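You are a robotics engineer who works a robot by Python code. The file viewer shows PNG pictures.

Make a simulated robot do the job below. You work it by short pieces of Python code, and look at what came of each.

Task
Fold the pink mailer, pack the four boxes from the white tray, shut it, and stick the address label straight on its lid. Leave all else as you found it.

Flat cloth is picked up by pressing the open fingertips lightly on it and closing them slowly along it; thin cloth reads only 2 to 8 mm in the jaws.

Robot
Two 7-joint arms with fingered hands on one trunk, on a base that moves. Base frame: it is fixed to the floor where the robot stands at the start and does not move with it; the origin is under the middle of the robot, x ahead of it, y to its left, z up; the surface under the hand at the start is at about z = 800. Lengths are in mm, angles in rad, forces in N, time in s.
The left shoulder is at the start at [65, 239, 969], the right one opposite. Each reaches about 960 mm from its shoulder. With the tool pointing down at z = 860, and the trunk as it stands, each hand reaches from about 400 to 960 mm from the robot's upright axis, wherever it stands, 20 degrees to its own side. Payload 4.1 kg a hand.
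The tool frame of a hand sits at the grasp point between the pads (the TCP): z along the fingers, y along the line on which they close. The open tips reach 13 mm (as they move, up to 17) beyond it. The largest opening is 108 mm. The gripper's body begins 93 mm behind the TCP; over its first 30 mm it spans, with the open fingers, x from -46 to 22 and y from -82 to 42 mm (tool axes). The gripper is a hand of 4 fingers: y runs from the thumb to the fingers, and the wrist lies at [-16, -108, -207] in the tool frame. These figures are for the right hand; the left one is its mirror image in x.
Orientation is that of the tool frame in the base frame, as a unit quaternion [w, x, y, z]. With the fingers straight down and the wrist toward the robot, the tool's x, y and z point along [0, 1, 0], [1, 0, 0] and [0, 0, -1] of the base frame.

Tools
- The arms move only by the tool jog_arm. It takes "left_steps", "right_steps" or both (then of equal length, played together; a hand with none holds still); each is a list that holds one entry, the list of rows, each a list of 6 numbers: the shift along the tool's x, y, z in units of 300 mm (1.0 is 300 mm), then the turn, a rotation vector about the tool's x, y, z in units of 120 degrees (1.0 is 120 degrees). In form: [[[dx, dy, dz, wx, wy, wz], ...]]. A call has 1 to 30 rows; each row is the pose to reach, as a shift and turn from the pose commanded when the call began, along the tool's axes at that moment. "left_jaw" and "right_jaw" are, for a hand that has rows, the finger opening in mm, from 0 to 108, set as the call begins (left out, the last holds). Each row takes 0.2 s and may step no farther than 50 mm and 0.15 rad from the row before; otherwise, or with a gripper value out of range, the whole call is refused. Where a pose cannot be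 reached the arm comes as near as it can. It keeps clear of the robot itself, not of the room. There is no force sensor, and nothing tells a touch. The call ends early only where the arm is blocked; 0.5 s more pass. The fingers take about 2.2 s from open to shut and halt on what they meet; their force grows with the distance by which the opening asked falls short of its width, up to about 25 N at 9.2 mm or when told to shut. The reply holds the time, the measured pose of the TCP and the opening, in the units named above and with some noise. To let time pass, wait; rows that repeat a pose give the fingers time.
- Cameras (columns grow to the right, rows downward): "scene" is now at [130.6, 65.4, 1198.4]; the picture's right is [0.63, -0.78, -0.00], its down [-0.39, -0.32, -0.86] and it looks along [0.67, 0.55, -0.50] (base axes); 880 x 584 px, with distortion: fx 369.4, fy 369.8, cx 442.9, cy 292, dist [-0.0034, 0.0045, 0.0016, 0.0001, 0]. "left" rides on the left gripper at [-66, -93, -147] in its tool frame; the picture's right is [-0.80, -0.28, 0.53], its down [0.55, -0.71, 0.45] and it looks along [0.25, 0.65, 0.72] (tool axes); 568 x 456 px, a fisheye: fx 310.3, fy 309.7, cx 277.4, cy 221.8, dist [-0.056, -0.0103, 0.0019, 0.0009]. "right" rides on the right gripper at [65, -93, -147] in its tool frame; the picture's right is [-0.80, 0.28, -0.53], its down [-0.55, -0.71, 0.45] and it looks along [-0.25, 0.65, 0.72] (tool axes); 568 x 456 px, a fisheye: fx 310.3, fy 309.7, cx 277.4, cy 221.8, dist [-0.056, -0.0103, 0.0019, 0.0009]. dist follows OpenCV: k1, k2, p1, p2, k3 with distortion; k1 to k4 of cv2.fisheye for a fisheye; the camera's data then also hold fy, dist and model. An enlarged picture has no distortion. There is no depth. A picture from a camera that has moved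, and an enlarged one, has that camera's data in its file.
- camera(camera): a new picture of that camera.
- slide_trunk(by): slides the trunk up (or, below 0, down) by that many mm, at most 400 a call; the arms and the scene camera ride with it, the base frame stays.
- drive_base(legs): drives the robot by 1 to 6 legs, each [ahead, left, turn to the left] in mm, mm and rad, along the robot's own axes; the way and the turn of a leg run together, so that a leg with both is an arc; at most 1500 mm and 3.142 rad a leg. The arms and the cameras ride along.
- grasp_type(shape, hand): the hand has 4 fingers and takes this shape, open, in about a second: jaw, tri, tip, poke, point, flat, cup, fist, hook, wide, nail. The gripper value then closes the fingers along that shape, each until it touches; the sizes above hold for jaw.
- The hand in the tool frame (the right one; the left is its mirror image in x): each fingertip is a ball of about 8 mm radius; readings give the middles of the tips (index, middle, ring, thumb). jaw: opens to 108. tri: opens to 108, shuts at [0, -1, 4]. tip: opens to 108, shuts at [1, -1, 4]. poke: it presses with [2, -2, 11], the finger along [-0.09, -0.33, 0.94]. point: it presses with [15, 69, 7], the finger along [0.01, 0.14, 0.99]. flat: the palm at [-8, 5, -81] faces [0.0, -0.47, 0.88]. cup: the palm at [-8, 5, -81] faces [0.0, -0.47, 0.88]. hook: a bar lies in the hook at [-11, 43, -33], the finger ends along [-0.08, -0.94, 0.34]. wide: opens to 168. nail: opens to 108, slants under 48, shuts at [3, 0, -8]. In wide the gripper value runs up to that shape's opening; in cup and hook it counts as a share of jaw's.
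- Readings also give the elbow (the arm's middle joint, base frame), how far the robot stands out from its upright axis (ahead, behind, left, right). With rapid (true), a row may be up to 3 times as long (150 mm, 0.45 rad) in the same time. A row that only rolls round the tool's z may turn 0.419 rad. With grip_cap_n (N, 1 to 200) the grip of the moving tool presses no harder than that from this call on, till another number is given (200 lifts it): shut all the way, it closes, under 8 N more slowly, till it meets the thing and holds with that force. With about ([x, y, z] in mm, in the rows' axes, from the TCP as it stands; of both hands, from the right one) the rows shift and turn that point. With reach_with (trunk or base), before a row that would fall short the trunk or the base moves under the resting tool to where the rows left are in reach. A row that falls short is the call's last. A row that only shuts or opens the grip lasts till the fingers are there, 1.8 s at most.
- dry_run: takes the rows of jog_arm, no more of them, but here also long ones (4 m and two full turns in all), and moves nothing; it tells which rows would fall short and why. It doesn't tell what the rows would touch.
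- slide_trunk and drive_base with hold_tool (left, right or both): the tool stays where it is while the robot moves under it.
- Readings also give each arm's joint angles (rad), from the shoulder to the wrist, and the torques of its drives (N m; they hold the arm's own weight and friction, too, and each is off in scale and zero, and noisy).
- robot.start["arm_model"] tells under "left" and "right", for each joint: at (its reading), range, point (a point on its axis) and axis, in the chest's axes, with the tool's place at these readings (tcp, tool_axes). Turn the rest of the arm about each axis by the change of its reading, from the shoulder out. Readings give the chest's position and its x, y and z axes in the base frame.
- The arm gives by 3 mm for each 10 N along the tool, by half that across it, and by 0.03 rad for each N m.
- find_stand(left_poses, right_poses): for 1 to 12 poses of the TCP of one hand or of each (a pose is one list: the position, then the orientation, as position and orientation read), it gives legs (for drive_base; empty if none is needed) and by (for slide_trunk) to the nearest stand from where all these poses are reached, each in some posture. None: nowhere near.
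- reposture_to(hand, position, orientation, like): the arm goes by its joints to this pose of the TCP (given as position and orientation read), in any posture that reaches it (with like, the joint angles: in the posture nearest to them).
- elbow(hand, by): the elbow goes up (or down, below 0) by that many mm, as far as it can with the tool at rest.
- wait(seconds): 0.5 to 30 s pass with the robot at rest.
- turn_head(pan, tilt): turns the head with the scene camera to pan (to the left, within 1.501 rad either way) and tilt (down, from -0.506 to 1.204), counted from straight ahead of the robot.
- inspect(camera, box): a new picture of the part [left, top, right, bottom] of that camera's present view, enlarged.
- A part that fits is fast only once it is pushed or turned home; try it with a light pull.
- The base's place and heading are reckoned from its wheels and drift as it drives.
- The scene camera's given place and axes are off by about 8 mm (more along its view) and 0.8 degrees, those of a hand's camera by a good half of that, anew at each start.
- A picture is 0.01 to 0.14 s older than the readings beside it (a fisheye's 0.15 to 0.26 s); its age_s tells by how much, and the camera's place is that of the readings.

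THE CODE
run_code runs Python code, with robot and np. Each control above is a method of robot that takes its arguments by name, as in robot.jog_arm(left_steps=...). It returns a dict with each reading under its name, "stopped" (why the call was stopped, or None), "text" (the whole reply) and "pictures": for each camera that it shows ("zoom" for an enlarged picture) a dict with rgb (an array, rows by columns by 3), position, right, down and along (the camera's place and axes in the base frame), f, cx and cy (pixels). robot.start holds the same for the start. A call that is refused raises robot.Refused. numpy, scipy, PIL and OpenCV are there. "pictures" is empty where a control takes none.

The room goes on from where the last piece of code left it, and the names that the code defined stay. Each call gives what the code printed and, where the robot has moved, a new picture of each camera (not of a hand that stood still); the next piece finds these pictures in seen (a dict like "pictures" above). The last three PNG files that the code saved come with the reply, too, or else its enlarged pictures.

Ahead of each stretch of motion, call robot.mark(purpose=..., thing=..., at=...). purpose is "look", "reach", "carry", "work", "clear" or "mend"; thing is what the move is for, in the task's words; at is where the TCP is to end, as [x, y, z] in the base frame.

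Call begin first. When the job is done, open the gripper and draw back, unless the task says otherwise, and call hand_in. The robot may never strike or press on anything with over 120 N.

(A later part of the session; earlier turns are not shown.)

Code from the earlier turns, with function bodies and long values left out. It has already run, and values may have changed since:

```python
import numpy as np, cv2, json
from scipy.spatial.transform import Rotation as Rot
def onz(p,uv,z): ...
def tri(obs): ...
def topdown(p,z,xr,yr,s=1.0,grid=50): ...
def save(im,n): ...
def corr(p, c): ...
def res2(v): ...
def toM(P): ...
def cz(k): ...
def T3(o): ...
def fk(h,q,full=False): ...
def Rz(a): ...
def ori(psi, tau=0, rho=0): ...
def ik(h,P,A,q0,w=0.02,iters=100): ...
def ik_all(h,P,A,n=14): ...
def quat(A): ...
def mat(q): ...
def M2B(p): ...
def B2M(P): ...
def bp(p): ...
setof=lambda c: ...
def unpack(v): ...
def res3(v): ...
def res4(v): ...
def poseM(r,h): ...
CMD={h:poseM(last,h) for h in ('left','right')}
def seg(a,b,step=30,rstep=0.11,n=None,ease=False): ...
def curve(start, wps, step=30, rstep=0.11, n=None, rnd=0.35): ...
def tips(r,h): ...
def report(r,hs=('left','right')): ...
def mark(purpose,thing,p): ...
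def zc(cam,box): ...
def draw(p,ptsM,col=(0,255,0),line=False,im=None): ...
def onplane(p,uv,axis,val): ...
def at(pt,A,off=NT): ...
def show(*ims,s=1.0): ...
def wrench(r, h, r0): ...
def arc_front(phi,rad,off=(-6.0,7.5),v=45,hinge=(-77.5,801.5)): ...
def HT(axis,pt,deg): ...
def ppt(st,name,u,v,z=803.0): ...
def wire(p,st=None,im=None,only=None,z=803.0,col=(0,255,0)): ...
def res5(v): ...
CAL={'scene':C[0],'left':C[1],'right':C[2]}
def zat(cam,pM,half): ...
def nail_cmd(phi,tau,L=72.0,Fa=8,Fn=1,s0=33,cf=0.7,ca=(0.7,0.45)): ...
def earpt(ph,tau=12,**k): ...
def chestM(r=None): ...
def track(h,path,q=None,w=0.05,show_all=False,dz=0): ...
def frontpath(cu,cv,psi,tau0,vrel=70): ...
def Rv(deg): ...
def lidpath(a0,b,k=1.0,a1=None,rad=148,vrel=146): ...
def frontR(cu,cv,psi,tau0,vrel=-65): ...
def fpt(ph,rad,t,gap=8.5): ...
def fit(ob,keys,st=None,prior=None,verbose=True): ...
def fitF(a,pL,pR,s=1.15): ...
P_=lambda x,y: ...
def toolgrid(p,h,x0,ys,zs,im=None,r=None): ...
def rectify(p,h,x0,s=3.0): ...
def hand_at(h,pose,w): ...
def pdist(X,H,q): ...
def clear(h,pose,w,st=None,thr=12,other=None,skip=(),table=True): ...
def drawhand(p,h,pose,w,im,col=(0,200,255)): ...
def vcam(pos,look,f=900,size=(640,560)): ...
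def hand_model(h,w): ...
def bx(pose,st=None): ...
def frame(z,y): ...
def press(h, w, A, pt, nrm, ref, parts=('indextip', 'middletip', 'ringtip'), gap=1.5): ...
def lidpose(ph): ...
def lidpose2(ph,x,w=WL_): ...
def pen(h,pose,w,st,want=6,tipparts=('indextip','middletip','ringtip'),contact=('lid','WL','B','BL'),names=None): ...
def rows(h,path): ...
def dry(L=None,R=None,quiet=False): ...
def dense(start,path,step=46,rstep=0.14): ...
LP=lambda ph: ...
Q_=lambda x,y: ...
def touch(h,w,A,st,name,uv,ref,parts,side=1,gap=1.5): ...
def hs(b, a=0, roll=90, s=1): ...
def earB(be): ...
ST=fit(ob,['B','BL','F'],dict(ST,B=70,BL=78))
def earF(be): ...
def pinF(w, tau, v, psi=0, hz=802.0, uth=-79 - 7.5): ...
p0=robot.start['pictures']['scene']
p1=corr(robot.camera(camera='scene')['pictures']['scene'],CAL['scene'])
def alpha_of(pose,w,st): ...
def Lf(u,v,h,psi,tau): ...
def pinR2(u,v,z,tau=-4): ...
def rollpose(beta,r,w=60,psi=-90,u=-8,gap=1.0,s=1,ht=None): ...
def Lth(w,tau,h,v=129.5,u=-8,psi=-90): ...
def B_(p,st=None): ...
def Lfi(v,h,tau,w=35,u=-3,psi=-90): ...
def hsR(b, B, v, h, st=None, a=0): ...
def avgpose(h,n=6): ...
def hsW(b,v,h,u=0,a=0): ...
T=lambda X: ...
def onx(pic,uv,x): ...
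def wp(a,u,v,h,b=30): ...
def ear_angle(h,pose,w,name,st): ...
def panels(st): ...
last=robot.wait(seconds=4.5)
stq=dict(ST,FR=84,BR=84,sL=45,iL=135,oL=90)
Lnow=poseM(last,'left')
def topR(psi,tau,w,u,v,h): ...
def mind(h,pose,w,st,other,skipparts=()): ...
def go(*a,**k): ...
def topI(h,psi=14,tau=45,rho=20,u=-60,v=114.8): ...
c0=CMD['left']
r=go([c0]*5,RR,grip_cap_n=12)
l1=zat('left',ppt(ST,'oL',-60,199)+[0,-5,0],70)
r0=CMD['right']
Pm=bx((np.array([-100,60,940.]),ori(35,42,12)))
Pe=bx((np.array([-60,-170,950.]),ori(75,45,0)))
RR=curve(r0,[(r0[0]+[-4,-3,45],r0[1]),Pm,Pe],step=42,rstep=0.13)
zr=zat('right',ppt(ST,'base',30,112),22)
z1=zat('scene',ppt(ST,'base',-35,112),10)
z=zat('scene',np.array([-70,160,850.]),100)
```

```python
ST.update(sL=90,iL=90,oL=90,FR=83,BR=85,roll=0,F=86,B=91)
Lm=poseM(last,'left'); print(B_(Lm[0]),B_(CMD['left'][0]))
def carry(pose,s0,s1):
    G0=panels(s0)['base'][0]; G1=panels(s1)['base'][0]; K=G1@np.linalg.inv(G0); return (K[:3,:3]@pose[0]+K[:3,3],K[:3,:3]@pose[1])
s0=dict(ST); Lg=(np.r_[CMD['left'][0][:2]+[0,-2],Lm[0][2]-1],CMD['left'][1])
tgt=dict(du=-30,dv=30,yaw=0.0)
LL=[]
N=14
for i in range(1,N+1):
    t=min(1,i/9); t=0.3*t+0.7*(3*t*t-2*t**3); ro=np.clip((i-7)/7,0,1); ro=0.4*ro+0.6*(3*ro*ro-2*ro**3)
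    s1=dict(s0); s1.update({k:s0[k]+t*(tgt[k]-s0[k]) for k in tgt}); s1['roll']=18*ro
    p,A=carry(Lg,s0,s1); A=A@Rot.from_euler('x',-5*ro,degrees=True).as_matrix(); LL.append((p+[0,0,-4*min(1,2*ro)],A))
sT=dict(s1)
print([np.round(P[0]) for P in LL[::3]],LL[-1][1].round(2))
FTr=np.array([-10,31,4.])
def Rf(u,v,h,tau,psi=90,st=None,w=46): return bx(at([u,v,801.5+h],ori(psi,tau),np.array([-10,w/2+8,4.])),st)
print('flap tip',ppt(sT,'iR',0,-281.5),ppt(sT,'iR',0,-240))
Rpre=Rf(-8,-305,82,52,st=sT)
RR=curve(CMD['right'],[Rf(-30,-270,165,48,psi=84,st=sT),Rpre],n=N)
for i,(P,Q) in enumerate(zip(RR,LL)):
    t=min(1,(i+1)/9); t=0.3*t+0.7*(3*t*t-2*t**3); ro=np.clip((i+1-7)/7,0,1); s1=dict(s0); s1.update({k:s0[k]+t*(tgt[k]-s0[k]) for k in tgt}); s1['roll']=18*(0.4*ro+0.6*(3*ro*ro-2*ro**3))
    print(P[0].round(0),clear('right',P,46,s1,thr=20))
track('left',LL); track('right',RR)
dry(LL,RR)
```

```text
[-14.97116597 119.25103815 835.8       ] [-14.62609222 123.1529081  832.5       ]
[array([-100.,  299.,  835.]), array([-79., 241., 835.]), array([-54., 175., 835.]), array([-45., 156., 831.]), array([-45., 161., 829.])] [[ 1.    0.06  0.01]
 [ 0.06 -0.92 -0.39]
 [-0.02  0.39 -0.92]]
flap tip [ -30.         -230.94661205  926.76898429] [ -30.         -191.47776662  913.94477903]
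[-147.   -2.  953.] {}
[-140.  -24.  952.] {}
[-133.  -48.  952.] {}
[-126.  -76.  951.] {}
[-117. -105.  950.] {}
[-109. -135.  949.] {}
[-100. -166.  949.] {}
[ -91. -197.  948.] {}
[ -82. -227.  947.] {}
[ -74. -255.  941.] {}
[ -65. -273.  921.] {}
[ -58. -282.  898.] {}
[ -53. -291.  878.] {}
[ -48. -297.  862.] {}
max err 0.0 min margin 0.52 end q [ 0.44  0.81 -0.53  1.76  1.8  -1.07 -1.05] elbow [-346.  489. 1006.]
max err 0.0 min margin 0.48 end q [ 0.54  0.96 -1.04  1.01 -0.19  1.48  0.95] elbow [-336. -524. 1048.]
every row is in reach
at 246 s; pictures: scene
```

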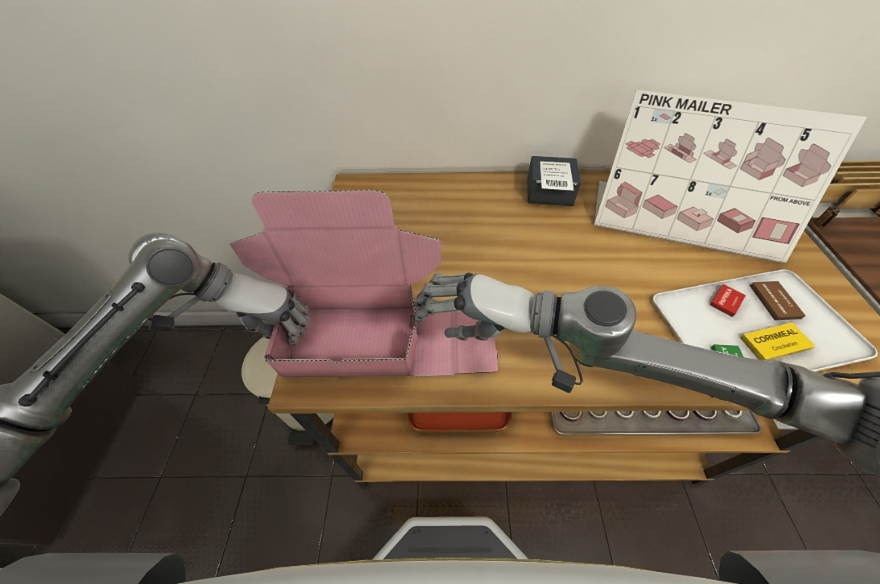

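```python
mark('carry','pink mailer',LL[-1][0])
go(LL,RR,lj=0,grip_cap_n=200)
z=zat('scene',np.array([-30,-40,880.]),120); show(wire(z,sT))
```

```text
time: 249.0 | left joints allow a turn about the tool's z of: [2.618, -2.618] | right joints allow a turn about the tool's z of: [2.793, -4.538] | stopped: None
  left pos [-43.1 158.5 832.2] err [ 1.5 -3.3  3.6] [-0.  -0.3 -0.1] w 12.3 q [ 0.35  0.63 -0.3   1.78  1.62 -1.29 -1.01] tq [14.36, 11.47, 6.83, 2.09, -1.33, -0.5, 0.06]
     tips tool [[-10.0, 14.5, 4.2], [8.9, 14.2, 3.9], [26.9, 16.4, 0.5], [-1.0, -4.0, 0.6]] idx [-52.2 143.  834.1] thumb [-44.3 161.9 830.1]
  right pos [ -48.5 -297.8  858.9] err [-0.5 -0.6 -2.6] [-0.2  0.2 -0.1] w 44.7 q [ 0.45  0.87 -0.76  0.96 -0.42  1.54  1.07] tq [13.22, 20.75, 7.93, 4.85, 0.82, 0.81, 0.12]
     tips tool [[8.4, 31.6, 5.0], [-9.7, 31.0, 4.4], [-27.1, 31.6, 0.1], [-2.8, -31.2, 2.4]] idx [ -56.7 -274.3  880.7] thumb [ -45.8 -315.3  832.9]
at 249 s; pictures: scene, right, left, v094.png
```

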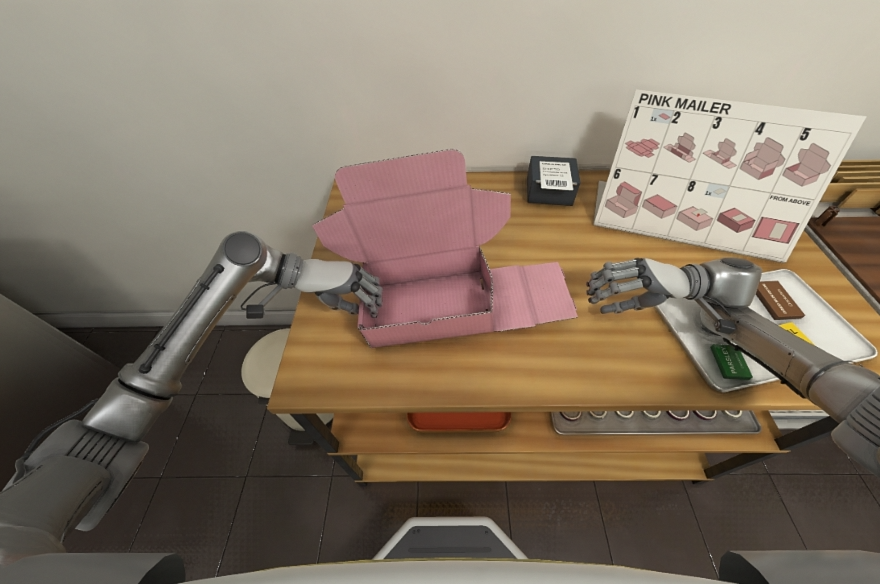

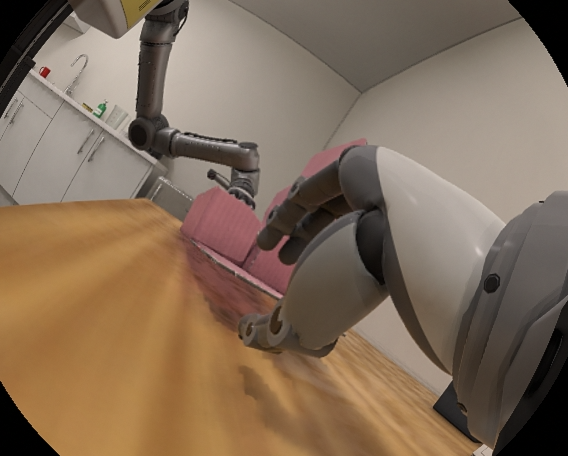

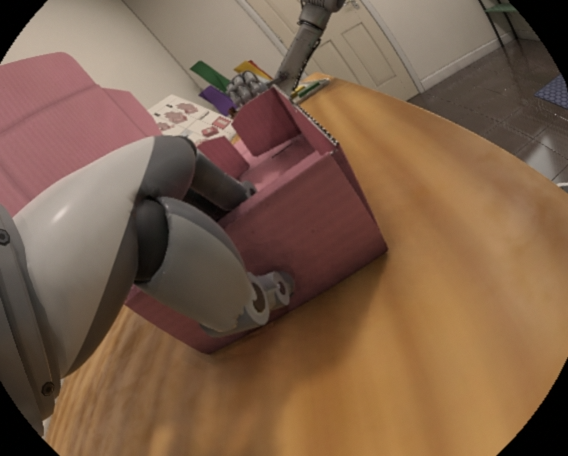

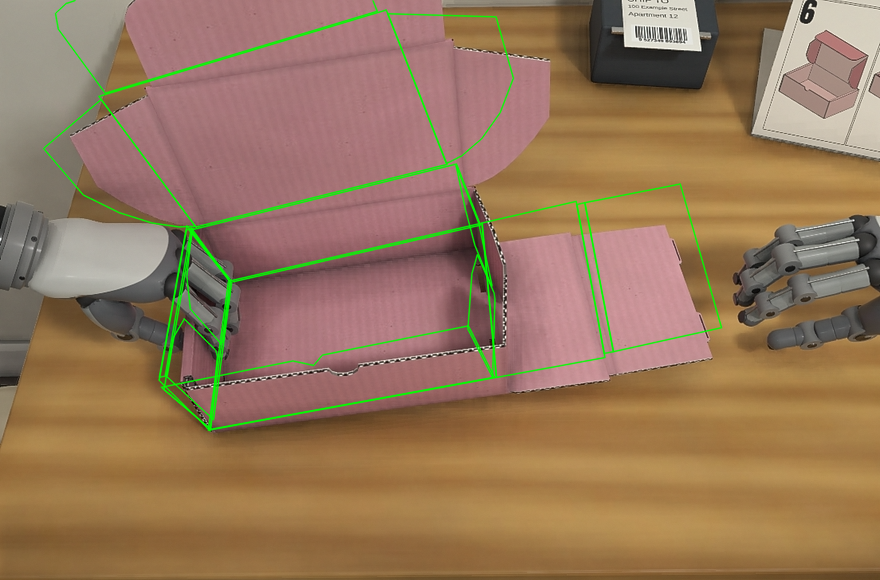

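```python
zr=zc('right',[160,170,320,330])
ob=[(z,'base',(-77.5,119.5,800.5),(208,425)),(z,'F',(-154.3,117.8,801.5),(184,387)),(z,'F',(-154.3,-117.8,801.5),(502,346)),(z,'oR',(-77.6,-199.4),(609,379)),(z,'iR',(-70.7,-281.5),(712,358)),(z,'iR',(70.7,-281.5),(666,226)),(z,'base',(-77.5,-119.5,801.5),(512,393)),(z,'WL',(273.3,178.2),(72,134)),(z,'WR',(273.3,-178.2),(549,60)),(z,'B',(154,-117.8,801.5),(474,187))]
s=fit(ob,['du','dv','yaw','roll','F','B','lid'],dict(sT,roll=9))
print(ppt(s,'iR',-70,-281.5),ppt(s,'iR',70,-281.5))
show(wire(z,s),wire(zr,s))
```

```text
{'du': -21.2, 'dv': 31.6, 'yaw': 3.0, 'roll': 7.1, 'F': 84.3, 'B': 91.7, 'lid': -1.6} rms mm 1.6
[ -76.46315222 -249.76060322  852.26255951] [  63.34216337 -242.37997088  852.26255951]
at 249 s; pictures: v095.png
```

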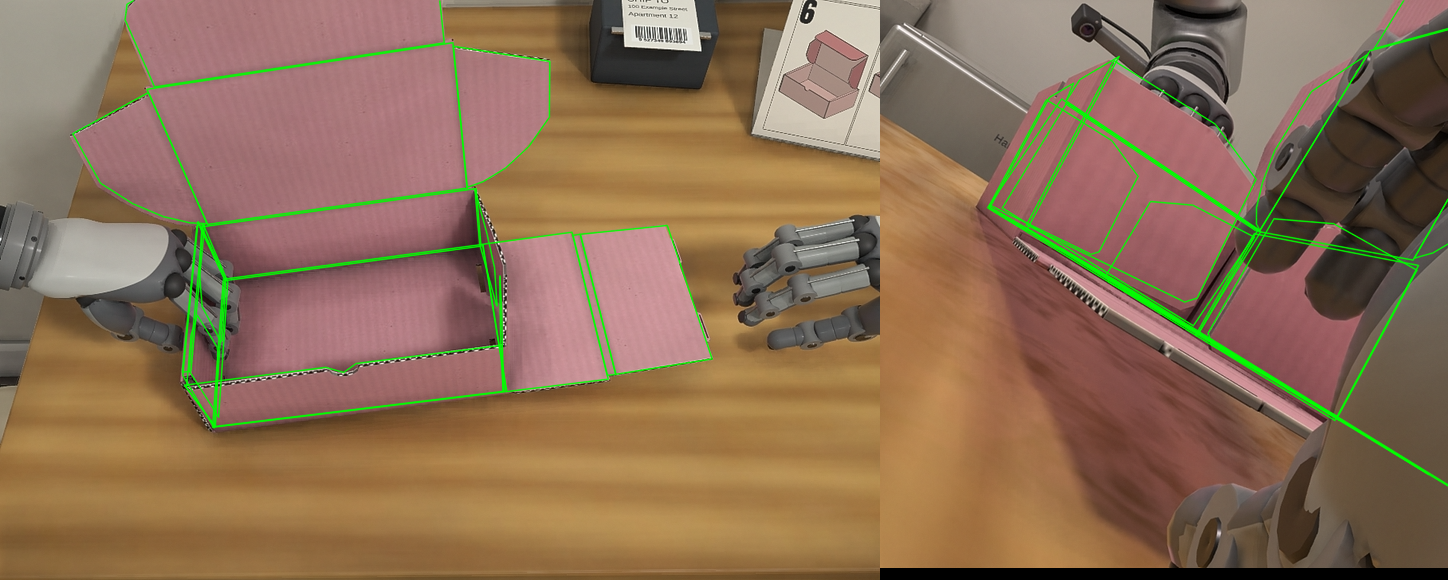

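```python
s7=dict(s)
LL=[carry(CMD['left'],s7,dict(s7,roll=7.1+a)) for a in (2,6,10.5,13)]
LL=[(p+[0,-2*(i+1)/4,0],A) for i,(p,A) in enumerate(LL)]
mark('work','pink mailer (tip it up)',LL[-1][0])
go(LL)
sT=dict(s7,roll=20)
z=zat('scene',np.array([-30,-40,880.]),120); zr=corr(robot.camera(camera='right')['pictures']['right'],CAL['right']); show(wire(z,sT),wire(zr,sT,only=('iR','oR')))
```

```text
time: 250.2 | left joints allow a turn about the tool's z of: [2.269, -2.793] | stopped: None
  left pos [-44.6 165.3 830.1] err [ 0.4 -0.7  4.9] [ 0.2 -0.5  0.2] w 13.0 q [ 0.3   0.58 -0.19  1.65  1.83 -1.32 -1.22] tq [10.73, 9.8, 3.3, 2.33, -1.4, -0.45, 0.11]
     tips tool [[-7.0, 14.5, 3.9], [8.9, 14.2, 3.9], [26.9, 16.4, 0.5], [-1.0, -4.0, 0.6]] idx [-50.7 150.9 835.5] thumb [-45.8 168.1 827.3]
at 250 s; pictures: scene, left, v096.png
```

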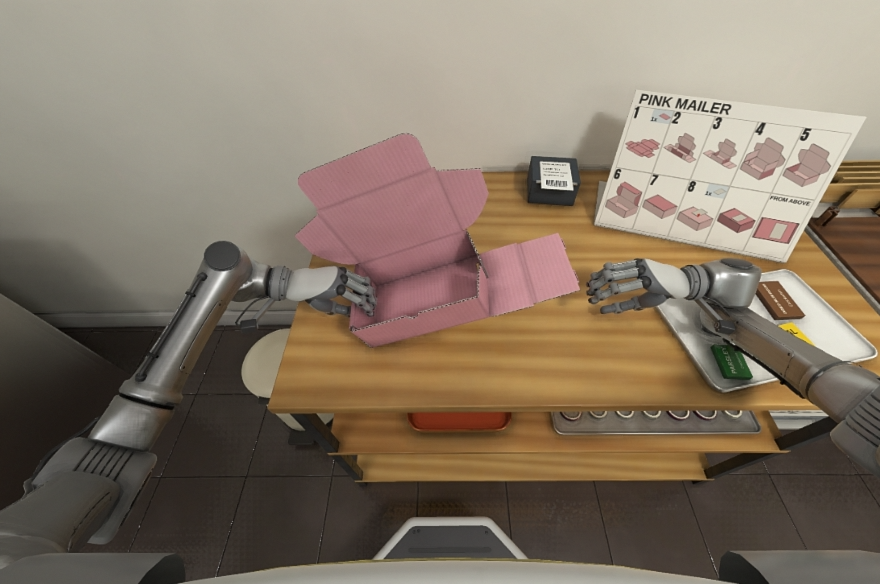

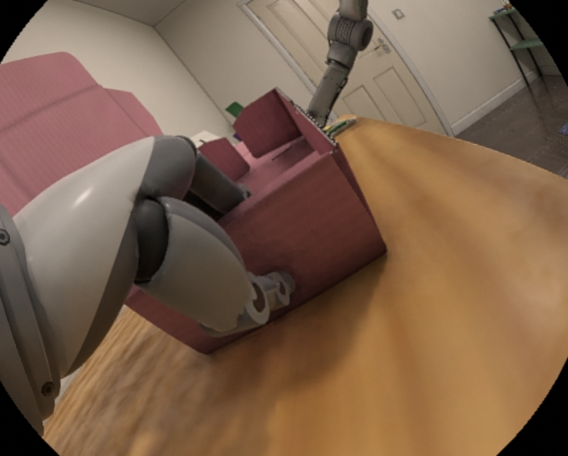

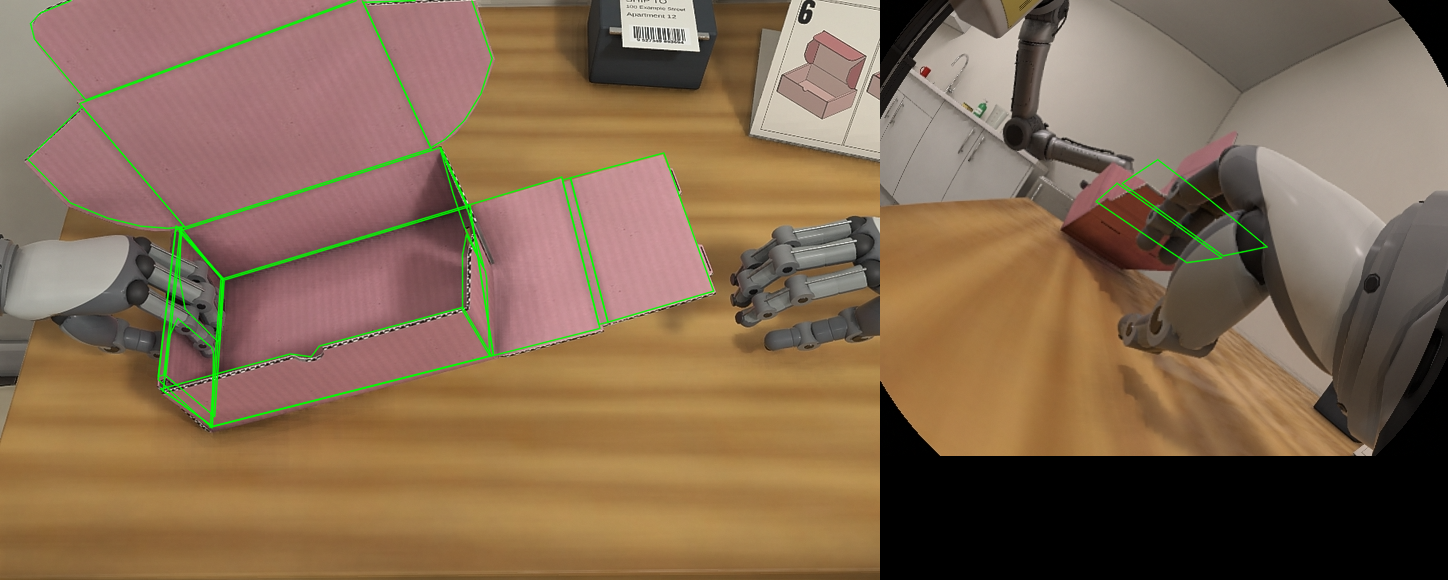

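```python
sF=dict(sT,roll=0)
CMD['right']=poseM(last,'right')
Rin=Rf(-5,-208,65,55,st=sF)
RR=curve(CMD['right'],[Rf(-8,-262,64,54,st=sF),Rin],step=24)
for P in RR: print(P[0].round(0),clear('right',P,46,sT,thr=10))
def wall_angle(h,pose,w,st,side='R'):
    n,X,R=hand_at(h,pose,w)
    for a in np.arange(120,-31,-1.0):
        s_=dict(st); s_['o'+side]=a; P=panels(s_)
        d=np.min([pdist(X,*P[k+side])-R for k in 'osi'],0)
        if d.min()<0: return float(a),n[int(np.argmin(d))]
print(wall_angle('right',Rin,46,sF))
def pinL(v,h,tau,st,u=-6): return bx(at([u,v,801.5+h],ori(-90,tau),np.array([10,62,4.])),st)
Lp=pinL(38,1.5,-2,sF)
print(clear('left',pinL(38,9.5,-2,sF),108,sF))
c0=CMD['left']
path=[(c0[0]+[0,-1,7],c0[1]),pinL(62,52,24,sF),pinL(44,34,10,sF),Lp]
LL=curve(c0,path,n=11)
for i,P in enumerate(LL):
    w=min(108,12+49*0.2*(i+1)); ft=B_(P[0]+P[1]@[10,w/2+8,4],sF); ro=min(20,np.degrees(np.arctan2(max(0,ft[2]-811),119.5-ft[1])))
    print(round(w),ft.round(0),round(ro),clear('left',P,w,dict(sF,roll=ro),thr=5))
dry(LL,RR)
```

```text
[ -42. -284.  855.] {}
[ -34. -269.  849.] {}
[ -26. -251.  844.] {'table': 'thumbtip 10'}
[ -24. -230.  843.] {'table': 'thumbtip 9'}
[ -24. -212.  843.] {'iR': 'middle 7', 'table': 'thumbtip 9'}
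[ -24. -198.  843.] {'iR': 'middle 2', 'table': 'thumbtip 9'}
(48.0, 'middle')
{'base': 'indextip 1', 'oL': 'thenar 9', 'sL': 'thenar 10', 'table': 'indextip 4'}
22 [ -6. 115. 839.] 20 {'iL': 'ringtip 1'}
32 [ -6. 107. 841.] 20 {}
41 [ -6.  98. 842.] 20 {}
51 [ -6.  88. 842.] 20 {}
61 [ -6.  78. 840.] 20 {}
71 [ -6.  68. 838.] 20 {}
81 [ -6.  59. 834.] 20 {'base': 'indextip 1', 'oL': 'thenar 3', 'sL': 'thenar 3'}
90 [ -6.  51. 827.] 13 {'base': 'indextip 0'}
100 [ -6.  44. 818.] 5 {'base': 'indextip 1', 'table': 'thumbtip 4'}
108 [ -6.  39. 810.] 0 {'base': 'indextip -1', 'table': 'thumbtip 2'}
108 [ -6.  38. 803.] 0 {'base': 'indextip -7', 'table': 'indextip -4'}
every row is in reach
at 250 s; pictures: scene
```

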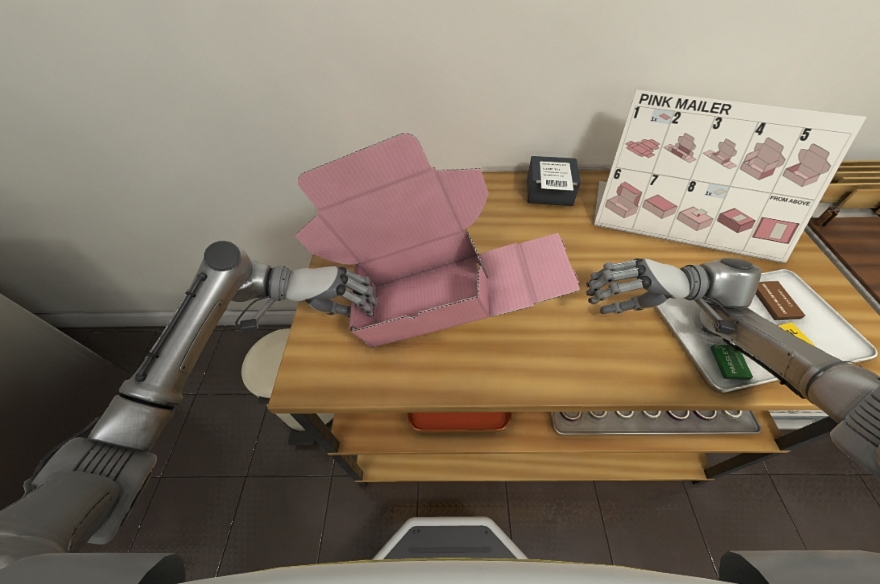

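```python
Lp=pinL(42,1.5,-2.5,sF)
path=[(c0[0]+[0,0,7],c0[1]),pinL(66,50,20,sF),pinL(50,32,5,sF),Lp]
LL=curve(c0,path,n=12)
for i,P in enumerate(LL):
    w=min(108,12+49*0.2*(i+1)); ft=B_(P[0]+P[1]@[10,w/2+8,4],sF); ro=min(20,np.degrees(np.arctan2(max(0,ft[2]-811),119.5-ft[1])))
    print(round(w),ft.round(0),round(ro),clear('left',P,w,dict(sF,roll=ro),thr=5))
mark('reach','pink mailer (right side wall)',Rin[0])
go(R=RR,quiet=True)
mark('work','pink mailer (right side wall)',Lp[0])
go(dense(c0,LL),lj=108); report(last,('right',))
z=zat('scene',np.array([-30,-20,860.]),110); show(wire(z,dict(sF,oR=48)))
```

```text
22 [ -6. 117. 839.] 20 {'BL': 'ringtip 5', 'sL': 'index 5', 'iL': 'ringtip -1'}
32 [ -6. 111. 842.] 20 {}
41 [ -6. 104. 843.] 20 {}
51 [ -6.  97. 844.] 20 {}
61 [ -6.  89. 844.] 20 {}
71 [ -6.  81. 843.] 20 {}
81 [ -6.  72. 840.] 20 {}
90 [ -6.  63. 837.] 20 {}
100 [ -6.  55. 833.] 19 {'base': 'indextip 0'}
108 [ -6.  47. 824.] 10 {'base': 'indextip 1'}
108 [ -6.  44. 812.] 1 {'base': 'indextip 1'}
108 [ -6.  42. 803.] 0 {'base': 'indextip -7', 'table': 'indextip -4'}
STOPPED time: 252.1
left_position: [426.0, 619.9, 830.3]
left_orientation: [0.304, 0.922, 0.229, 0.067]
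left_gripper_width: 11.7
left_shape: jaw
left_fingertips: [[-7.8, 13.1, 3.9], [10.8, 13.4, 2.4], [27.7, 14.5, -0.4], [-2.3, -5.3, -0.8]]
left_joint angles: [0.309, 0.578, -0.19, 1.642, 1.833, -1.321, -1.215]
left_joint torques: [15.49, 9.86, 7.69, 6.64, -0.06, -0.03, 0.36]
left_elbow: [8.8, 726.0, 939.4]
right_position: [622.6, 235.0, 867.6]
right_orientation: [-0.099, -0.208, 0.869, 0.437]
right_gripper_width: 44.7
right_shape: wide
right_fingertips: [[8.4, 31.6, 5.0], [-9.7, 31.0, 4.4], [-27.1, 31.6, 0.1], [-2.8, -31.2, 2.4]]
right_joint angles: [0.525, 0.808, -0.791, 0.897, -0.415, 1.555, 1.075]
right_joint torques: [14.83, 18.16, 8.34, 3.87, 0.88, 0.99, 0.04]
right_elbow: [442.6, -84.1, 1013.5]
right joints allow a turn about the tool's z of: [2.793, -4.538]
trunk travel left (down, up): [-743.0, 197.0]
robot x, y, heading: [-9.5, 233.3, 0.431]
stands out: [643.0, 289.0, 513.0, 570.0]
chest position: [-3.4, 239.8, 1236.4]
chest axes: [[0.9086, 0.4177, -0.0032], [-0.4177, 0.9086, 0.0002], [0.003, 0.0012, 1.0]]
head pan, tilt: [0.0, 0.901]
stopped in row 4 (right hand): the arm was blocked; the commanded pose is now the measured one
Traceback (most recent call last):
  File "code130", line 8, in <module>
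    go(R=RR,quiet=True)
    ~~^^^^^^^^^^^^^^^^^
  File "code120", line 4, in go
    r=_go0(*a,**k)
  File "code22", line 64, in go
    raise RuntimeError('stopped')
RuntimeError: stopped
at 252 s; pictures: scene, right, left
```

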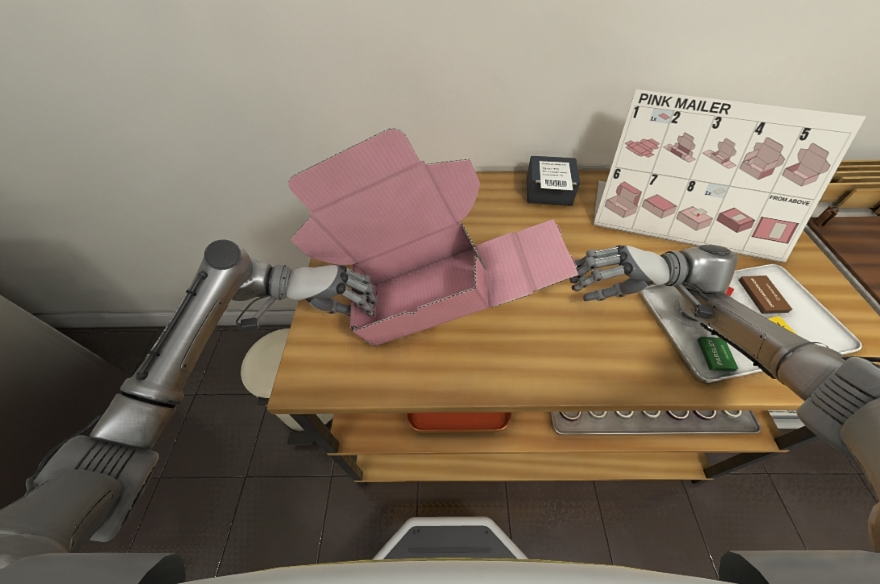

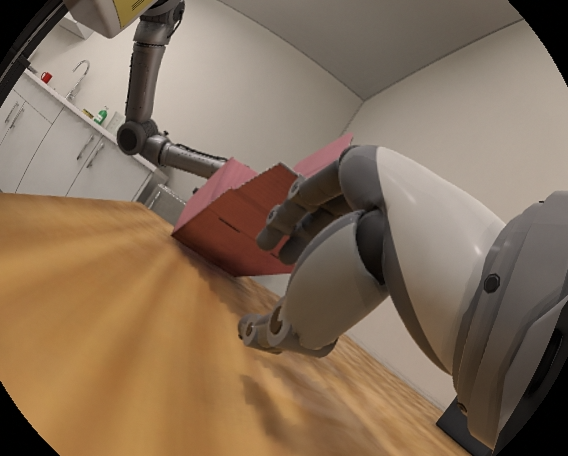

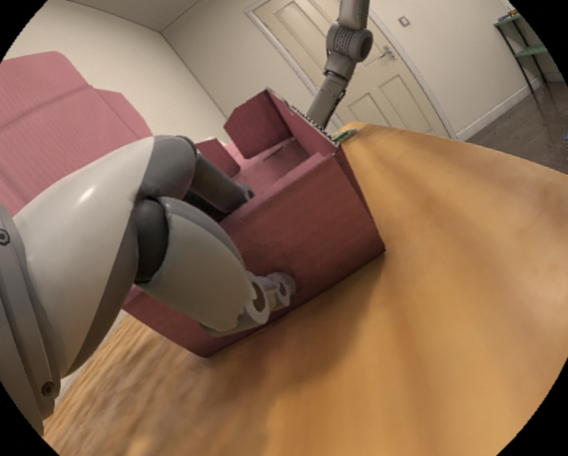

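```python
CMD['right']=poseM(last,'right'); CMD['left']=poseM(last,'left')
p2=corr(robot.camera(camera='scene')['pictures']['scene'],CAL['scene'])
z=zc('scene',[620,230,880,410])
a=cv2.resize(p1['rgb'][230:410,620:880],(z['rgb'].shape[1],z['rgb'].shape[0]),interpolation=cv2.INTER_CUBIC)
show(a,z['rgb'])
p0c=corr(p0,CAL['scene'])
X,res=tri([(p0c,(655,345)),(p1,(653,296))]); print('tray far-left corner',B2M(X).round(0),res)
X,res=tri([(p0c,(722,467)),(p1,(720,390))]); print('tray near-left corner',B2M(X).round(0),res)
for nm,a,b in (('near-left',(720,390),(703,381)),('far-left',(653,296),(641,289)),('right',(877,357),(861,344)),('parsley',(732,361),(717,353)),('mush',(777,299),(765,293))):
    A_=B2M(onz(p1,a,818)); B__=B2M(onz(p2,b,818)); print(nm,A_.round(0),B__.round(0),(B__-A_).round(0))
```

```text
tray far-left corner [  -2. -430.  814.] [1.37090574193278, 1.3709057419327908]
tray near-left corner [-213. -463.  815.] [9.899499633556944, 9.899499633556996]
near-left [-209. -472.  818.] [-192. -453.  818.] [18. 19.  0.]
far-left [  -5. -429.  818.] [  15. -413.  818.] [19. 16.  0.]
right [-148. -783.  818.] [-121. -775.  818.] [27.  8.  0.]
parsley [-154. -520.  818.] [-137. -503.  818.] [17. 17.  0.]
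mush [ -15. -678.  818.] [   1. -664.  818.] [16. 14.  0.]
at 252 s; pictures: v097.png
```

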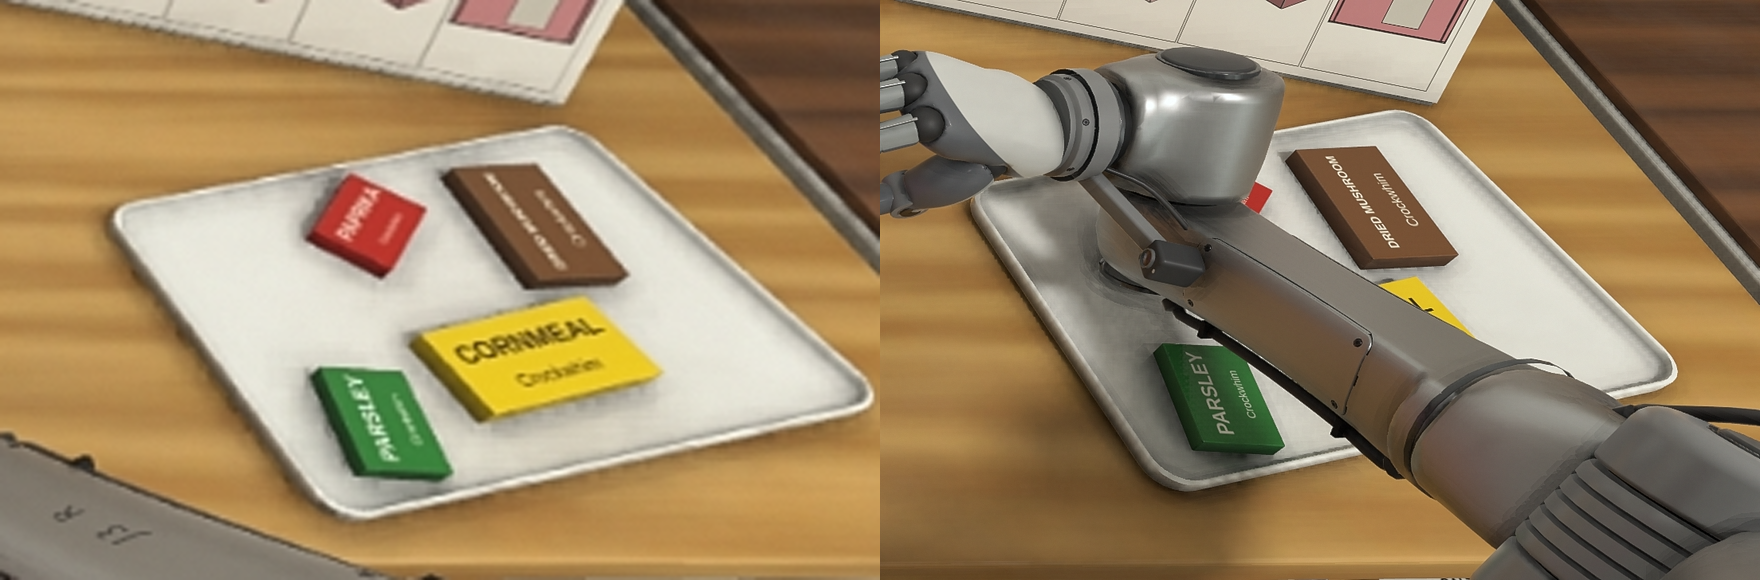

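```python
z=zat('scene',np.array([-30,-40,880.]),120); show(wire(z,dict(sT,roll=24)))
def wristz(h,P): return (P[0]+P[1]@np.array([-16 if h=='right' else 16,-108,-207.]))
print(wristz('right',CMD['right']))
```

```text
[  -1.03514506 -498.77335996  905.02587283]
at 252 s; pictures: v098.png
```

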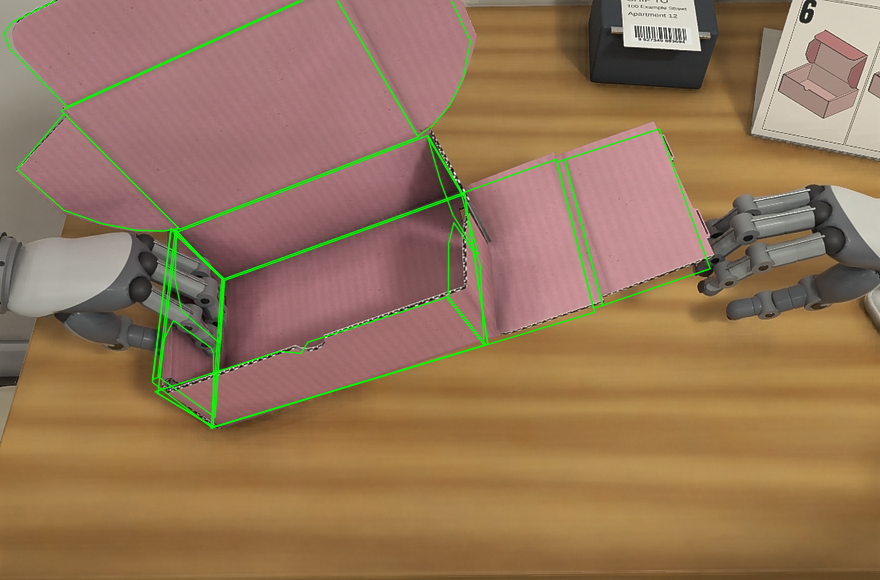

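```python
ob=[(z,'base',(-77.5,119.5,800.5),(208,423)),(z,'F',(-154.3,117.8,801.5),(162,390)),(z,'F',(-154.3,-117.8,801.5),(463,289)),(z,'oR',(-77.6,-199.4),(601,303)),(z,'iR',(-70.7,-281.5),(713,256)),(z,'iR',(70.7,-281.5),(653,122)),(z,'base',(-77.5,-119.5,801.5),(500,334)),(z,'WL',(273.3,178.2),(16,169)),(z,'B',(154,-117.8,801.5),(429,130))]
sT=fit(ob,['du','dv','yaw','roll','F','B'],dict(sT,roll=24)); sF=dict(sT,roll=0)
Rin=Rf(-5,-206,74,43,st=sF)
r0=CMD['right']
RR=curve(r0,[(r0[0]+[0,8,4],Rf(0,0,0,47,st=sF)[1]),Rin],step=22)
for P in RR: print(P[0].round(0),'wrist',wristz('right',P).round(0),clear('right',P,46,sT,thr=10))
print(wall_angle('right',Rin,46,sF))
c0=CMD['left']
Lp=pinL(42,1.5,-2.5,sF)
LL=curve(c0,[(c0[0]+[0,0,6],c0[1]),pinL(68,55,22,sF),pinL(52,36,6,sF),Lp],n=12)
for i,P in enumerate(LL):
    w=min(108,12+49*0.2*(i+1)); ft=B_(P[0]+P[1]@[10,w/2+8,4],sF); ro=min(23,np.degrees(np.arctan2(max(0,ft[2]-811),119.5-ft[1])))
    print(round(w),ft.round(0),round(ro),clear('left',P,w,dict(sF,roll=ro),thr=4))
assert min(wristz('right',P)[2] for P in RR)>=905
mark('reach','pink mailer (right side wall)',Rin[0])
go(R=RR,quiet=True)
mark('work','pink mailer (right side wall)',Lp[0])
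go(dense(c0,LL),lj=108); report(last,('right',))
z=zat('scene',np.array([-30,-20,860.]),110); show(wire(z,dict(sF,oR=55)))
```

```text
{'du': -12.3, 'dv': 31.6, 'yaw': 5.5, 'roll': 22.0, 'F': 83.7, 'B': 92.7} rms mm 2.37
[ -24. -264.  870.] wrist [   7. -490.  921.] {}
[ -21. -251.  869.] wrist [  16. -473.  934.] {}
[ -15. -232.  865.] wrist [  23. -452.  934.] {'iR': 'middle 3'}
[  -9. -214.  860.] wrist [  28. -432.  935.] {'iR': 'middle 0'}
[  -5. -200.  857.] wrist [  32. -418.  935.] {'iR': 'middle -2'}
(55.0, 'middle')
22 [ -7. 115. 843.] 23 {}
32 [ -7. 109. 846.] 23 {}
41 [ -7. 103. 847.] 23 {}
51 [ -6.  96. 847.] 23 {}
61 [ -6.  89. 847.] 23 {}
71 [ -6.  81. 846.] 23 {}
81 [ -6.  72. 843.] 23 {}
90 [ -6.  64. 840.] 23 {}
100 [ -6.  56. 835.] 21 {'base': 'indextip -0'}
108 [ -6.  48. 824.] 10 {'base': 'indextip 1'}
108 [ -6.  45. 812.] 1 {'base': 'indextip 1'}
108 [ -6.  42. 803.] 0 {'base': 'indextip -7', 'table': 'indextip -4'}
time: 256.5 | left joints allow a turn about the tool's z of: [2.967, -2.443] | stopped: None
  left pos [-38.5 132.8 817.2] err [-0.3 -0.6  7.5] [-1.2 -0.6  0.3] w 102.5 q [ 0.49  0.62 -0.58  1.89  1.17 -1.35 -0.61] tq [13.15, 6.28, 2.56, 1.73, -0.31, -0.42, 0.15]
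     tips tool [[-9.0, 61.2, 3.6], [9.9, 61.3, 3.0], [27.5, 62.6, 1.1], [7.1, -61.2, 2.0]] idx [-41.2  71.1 812.1] thumb [-37.7 194.4 816.6]
time: 256.5 | left joints allow a turn about the tool's z of: [2.967, -2.443] | stopped: None
  right pos [  -6.8 -198.6  859.5] err [-1.9  1.6  2.2] [ 0.2  0.3 -0. ] w 44.6 q [ 0.63  0.77 -0.88  0.97 -0.56  1.39  1.17] tq [16.63, 14.75, 8.04, 4.7, 0.98, 0.89, 0.04]
     tips tool [[8.4, 31.6, 5.0], [-9.4, 29.9, 4.2], [-27.1, 31.6, 0.1], [-2.8, -31.2, 2.4]] idx [ -17.6 -173.   877.5] thumb [  -2.1 -219.3  836.4]
at 256 s; pictures: scene, right, left, v099.png
```

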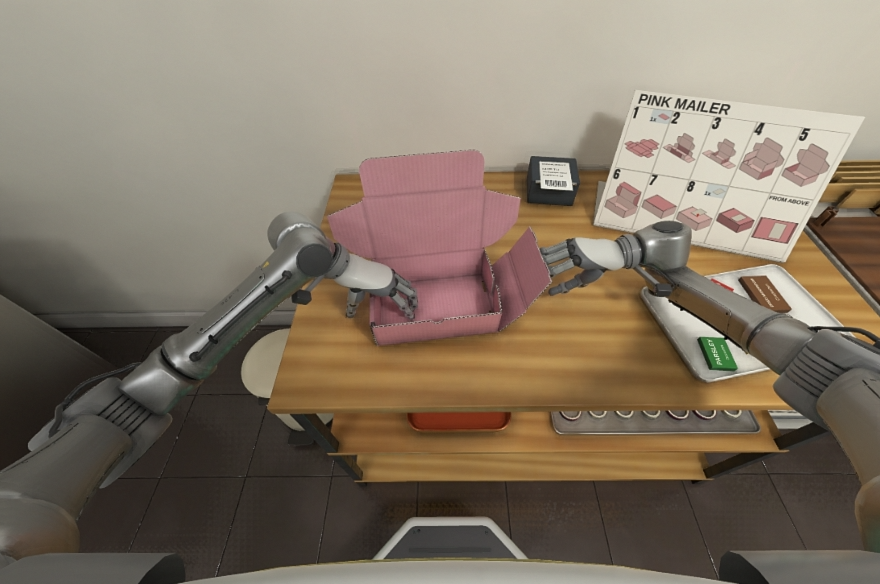

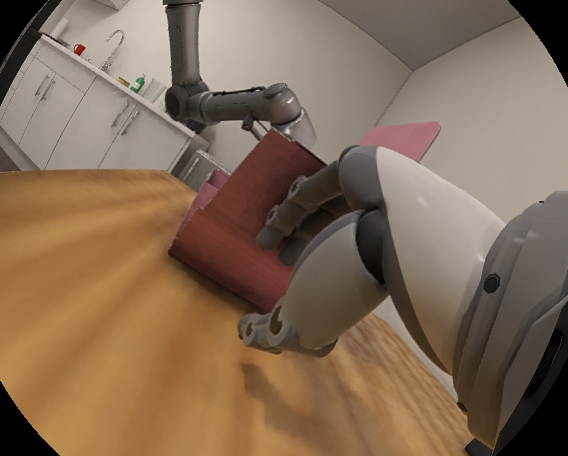

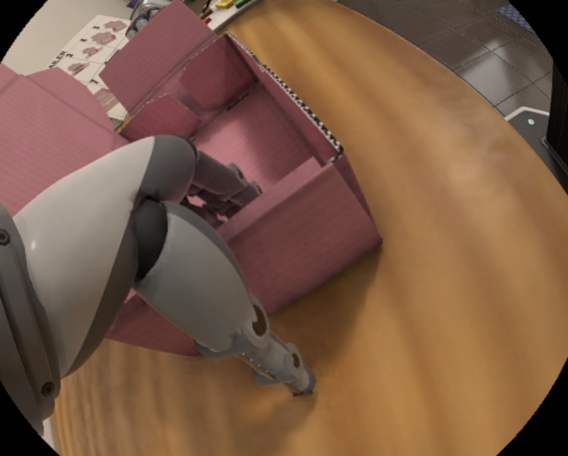

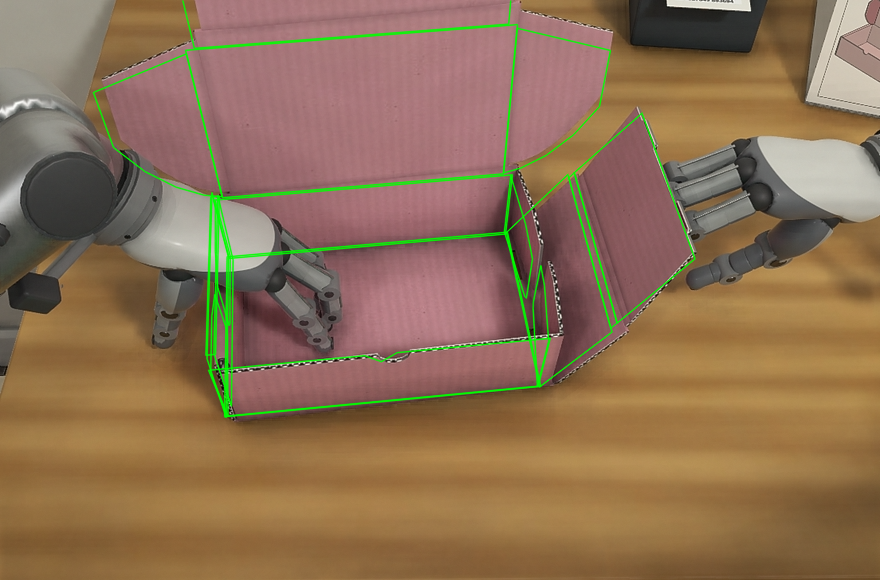

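```python
ob=[(z,'base',(-77.5,119.5,800.5),(233,419)),(z,'F',(-154.3,117.8,801.5),(222,371)),(z,'F',(-154.3,-117.8,801.5),(561,335)),(z,'oR',(-77.6,-199.4),(627,325)),(z,'iR',(-70.7,-281.5),(696,254)),(z,'iR',(70.7,-281.5),(638,107)),(z,'base',(-77.5,-119.5,801.5),(553,386)),(z,'WL',(273.3,178.2),(101,79)),(z,'WR',(273.3,-178.2),(613,31)),(z,'B',(154,-117.8,801.5),(516,166)),(z,'FR',(-136.4,-189.8,801.5),(550,262)),(z,'BR',(136.4,-189.8,801.5),(542,243))]
s=fit(ob,['du','dv','yaw','F','B','lid','oR','iR','FR','BR'],dict(sF,oR=50))
zl=corr(robot.camera(camera='left')['pictures']['left'],CAL['left']); zr=corr(robot.camera(camera='right')['pictures']['right'],CAL['right'])
show(wire(z,s),wire(zl,s)); show(wire(zr,s,only=('oR','sR','iR','F')))
print(wall_angle('right',poseM(last,'right'),45,dict(s,iR=0)))
```

```text
{'du': -12.3, 'dv': 24.6, 'yaw': 6.6, 'F': 85.2, 'B': 87.0, 'lid': -0.2, 'oR': 52.2, 'iR': 12.2, 'FR': 83.5, 'BR': 84.8} rms mm 1.14
(58.0, 'middle')
at 256 s; pictures: v100.png, v101.png
```

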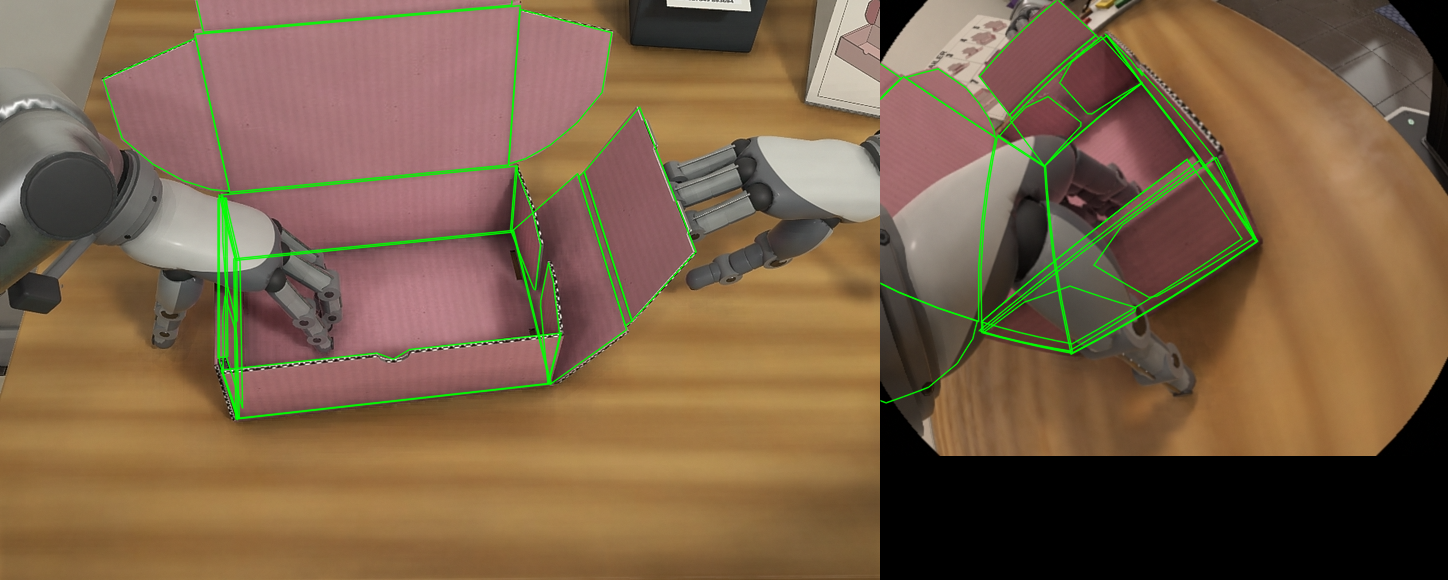

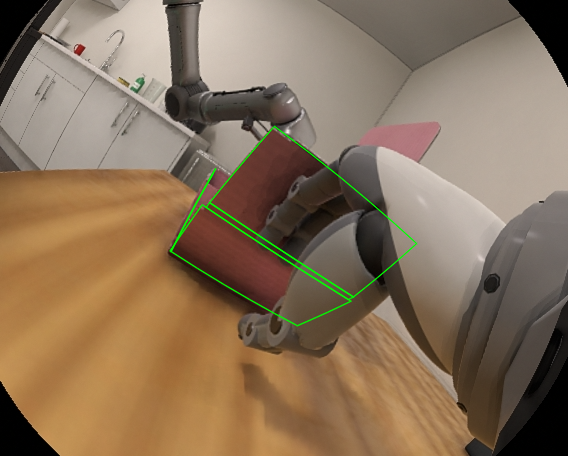

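```python
ST.update(s); ST.update(roll=0)
CMD['right']=poseM(last,'right')
WP=[(-175,102,47),(-150,125,51),(-128.5,133,53),(-111,133,51),(-92,123,44),(-80,108,31),(-74,95,24)]
RR=curve(CMD['right'],[Rf(-5,*a,w=45) for a in WP],step=13,rstep=0.08)
RR+=[Rf(-5,-77,93.5,24,w=45),Rf(-5,-81,92.5,25,w=45),Rf(-5,-83,91.5,26,w=45)]
for P in RR: print(B_(P[0]+P[1]@[-10,30.5,4]).round(0),'thumb',B_(P[0]+P[1]@[-3,-30.5,3]).round(0),'wrist',wristz('right',P).round(0),clear('right',P,45,ST,skip=('oR','sR','iR'),thr=6,other=(CMD['left'],108)))
track('right',RR)
if dry(R=RR):
    mark('work','pink mailer (right side wall)',RR[-1][0])
    go(R=RR); print([B_(t).round(1) for t in tips(last,'right')])
    s=dict(ST,oR=90,sR=36,iR=58,FR=90,BR=90)
    z=zat('scene',np.array([-20,-60,860.]),60); zl=zat('left',ppt(ST,'base',0,-110)+[0,0,40],75); show(wire(z,s),zl['rgb'])
```

```text
[  -9. -193.  883.] thumb [ -16. -237.  841.] wrist [  32. -412.  938.] {}
[  -7. -187.  889.] thumb [ -15. -231.  847.] wrist [  34. -407.  941.] {}
[  -6. -181.  897.] thumb [ -13. -224.  854.] wrist [  35. -402.  944.] {}
[  -5. -173.  905.] thumb [ -12. -215.  861.] wrist [  36. -395.  946.] {}
[  -5. -165.  913.] thumb [ -12. -206.  868.] wrist [  36. -387.  948.] {}
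[  -5. -156.  921.] thumb [ -12. -196.  875.] wrist [  35. -379.  950.] {}
[  -5. -146.  928.] thumb [ -12. -185.  881.] wrist [  34. -370.  951.] {}
[  -5. -134.  932.] thumb [ -12. -172.  885.] wrist [  33. -358.  951.] {}
[  -5. -121.  935.] thumb [ -12. -159.  887.] wrist [  31. -346.  955.] {}
[  -5. -107.  932.] thumb [ -12. -148.  887.] wrist [  30. -331.  964.] {}
[ -5. -95. 926.] thumb [ -12. -139.  884.] wrist [  28. -316.  977.] {}
[ -5. -89. 921.] thumb [ -12. -136.  882.] wrist [  27. -305.  990.] {}
[ -5. -85. 916.] thumb [ -12. -135.  881.] wrist [  26. -296. 1002.] {}
[ -5. -82. 912.] thumb [ -12. -133.  879.] wrist [  25. -286. 1013.] {'FR': 'thumbtip 5'}
[ -5. -79. 907.] thumb [ -12. -132.  878.] wrist [  23. -277. 1022.] {'FR': 'thumbtip 3'}
[ -5. -76. 901.] thumb [ -12. -131.  875.] wrist [  22. -268. 1028.] {'FR': 'thumbtip 0'}
[ -5. -74. 896.] thumb [ -12. -130.  873.] wrist [  21. -260. 1033.] {'FR': 'thumbtip -2'}
[ -5. -77. 895.] thumb [ -12. -133.  871.] wrist [  22. -263. 1031.] {'FR': 'thumbtip -1'}
[ -5. -81. 894.] thumb [ -12. -137.  869.] wrist [  23. -269. 1027.] {'FR': 'thumbtip 2'}
[ -5. -83. 893.] thumb [ -12. -138.  867.] wrist [  23. -273. 1022.] {'FR': 'thumbtip 3'}
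max err 0.0 min margin 0.64 end q [ 0.89  0.86 -1.26  1.34 -0.61  0.91  1.43] elbow [-236. -470. 1098.]
every row is in reach
time: 261.0 | right joints allow a turn about the tool's z of: [0.873, -6.283] | stopped: None
  right pos [-13.  -89.1 882.9] err [ 1.3 -0.5 -0.3] [ 0.1 -0.6 -0. ] w 47.0 q [ 0.79  0.8  -1.04  1.31 -0.82  1.01  1.53] tq [15.26, 12.1, 9.65, 5.07, 0.7, 0.19, 0.12]
     tips tool [[8.5, 30.7, 4.0], [-10.2, 31.1, 3.5], [-27.1, 31.6, 0.1], [-2.8, -31.2, 2.4]] idx [-24.9 -60.9 892.7] thumb [  -7.  -115.6  867.1]
[array([-22.3, -83.5, 892.7]), array([ -3.6, -83.4, 893.5]), array([ 13.2, -84.4, 896.9]), array([ -10.8, -139.9,  867.1])]
at 261 s; pictures: scene, right, v102.png
```

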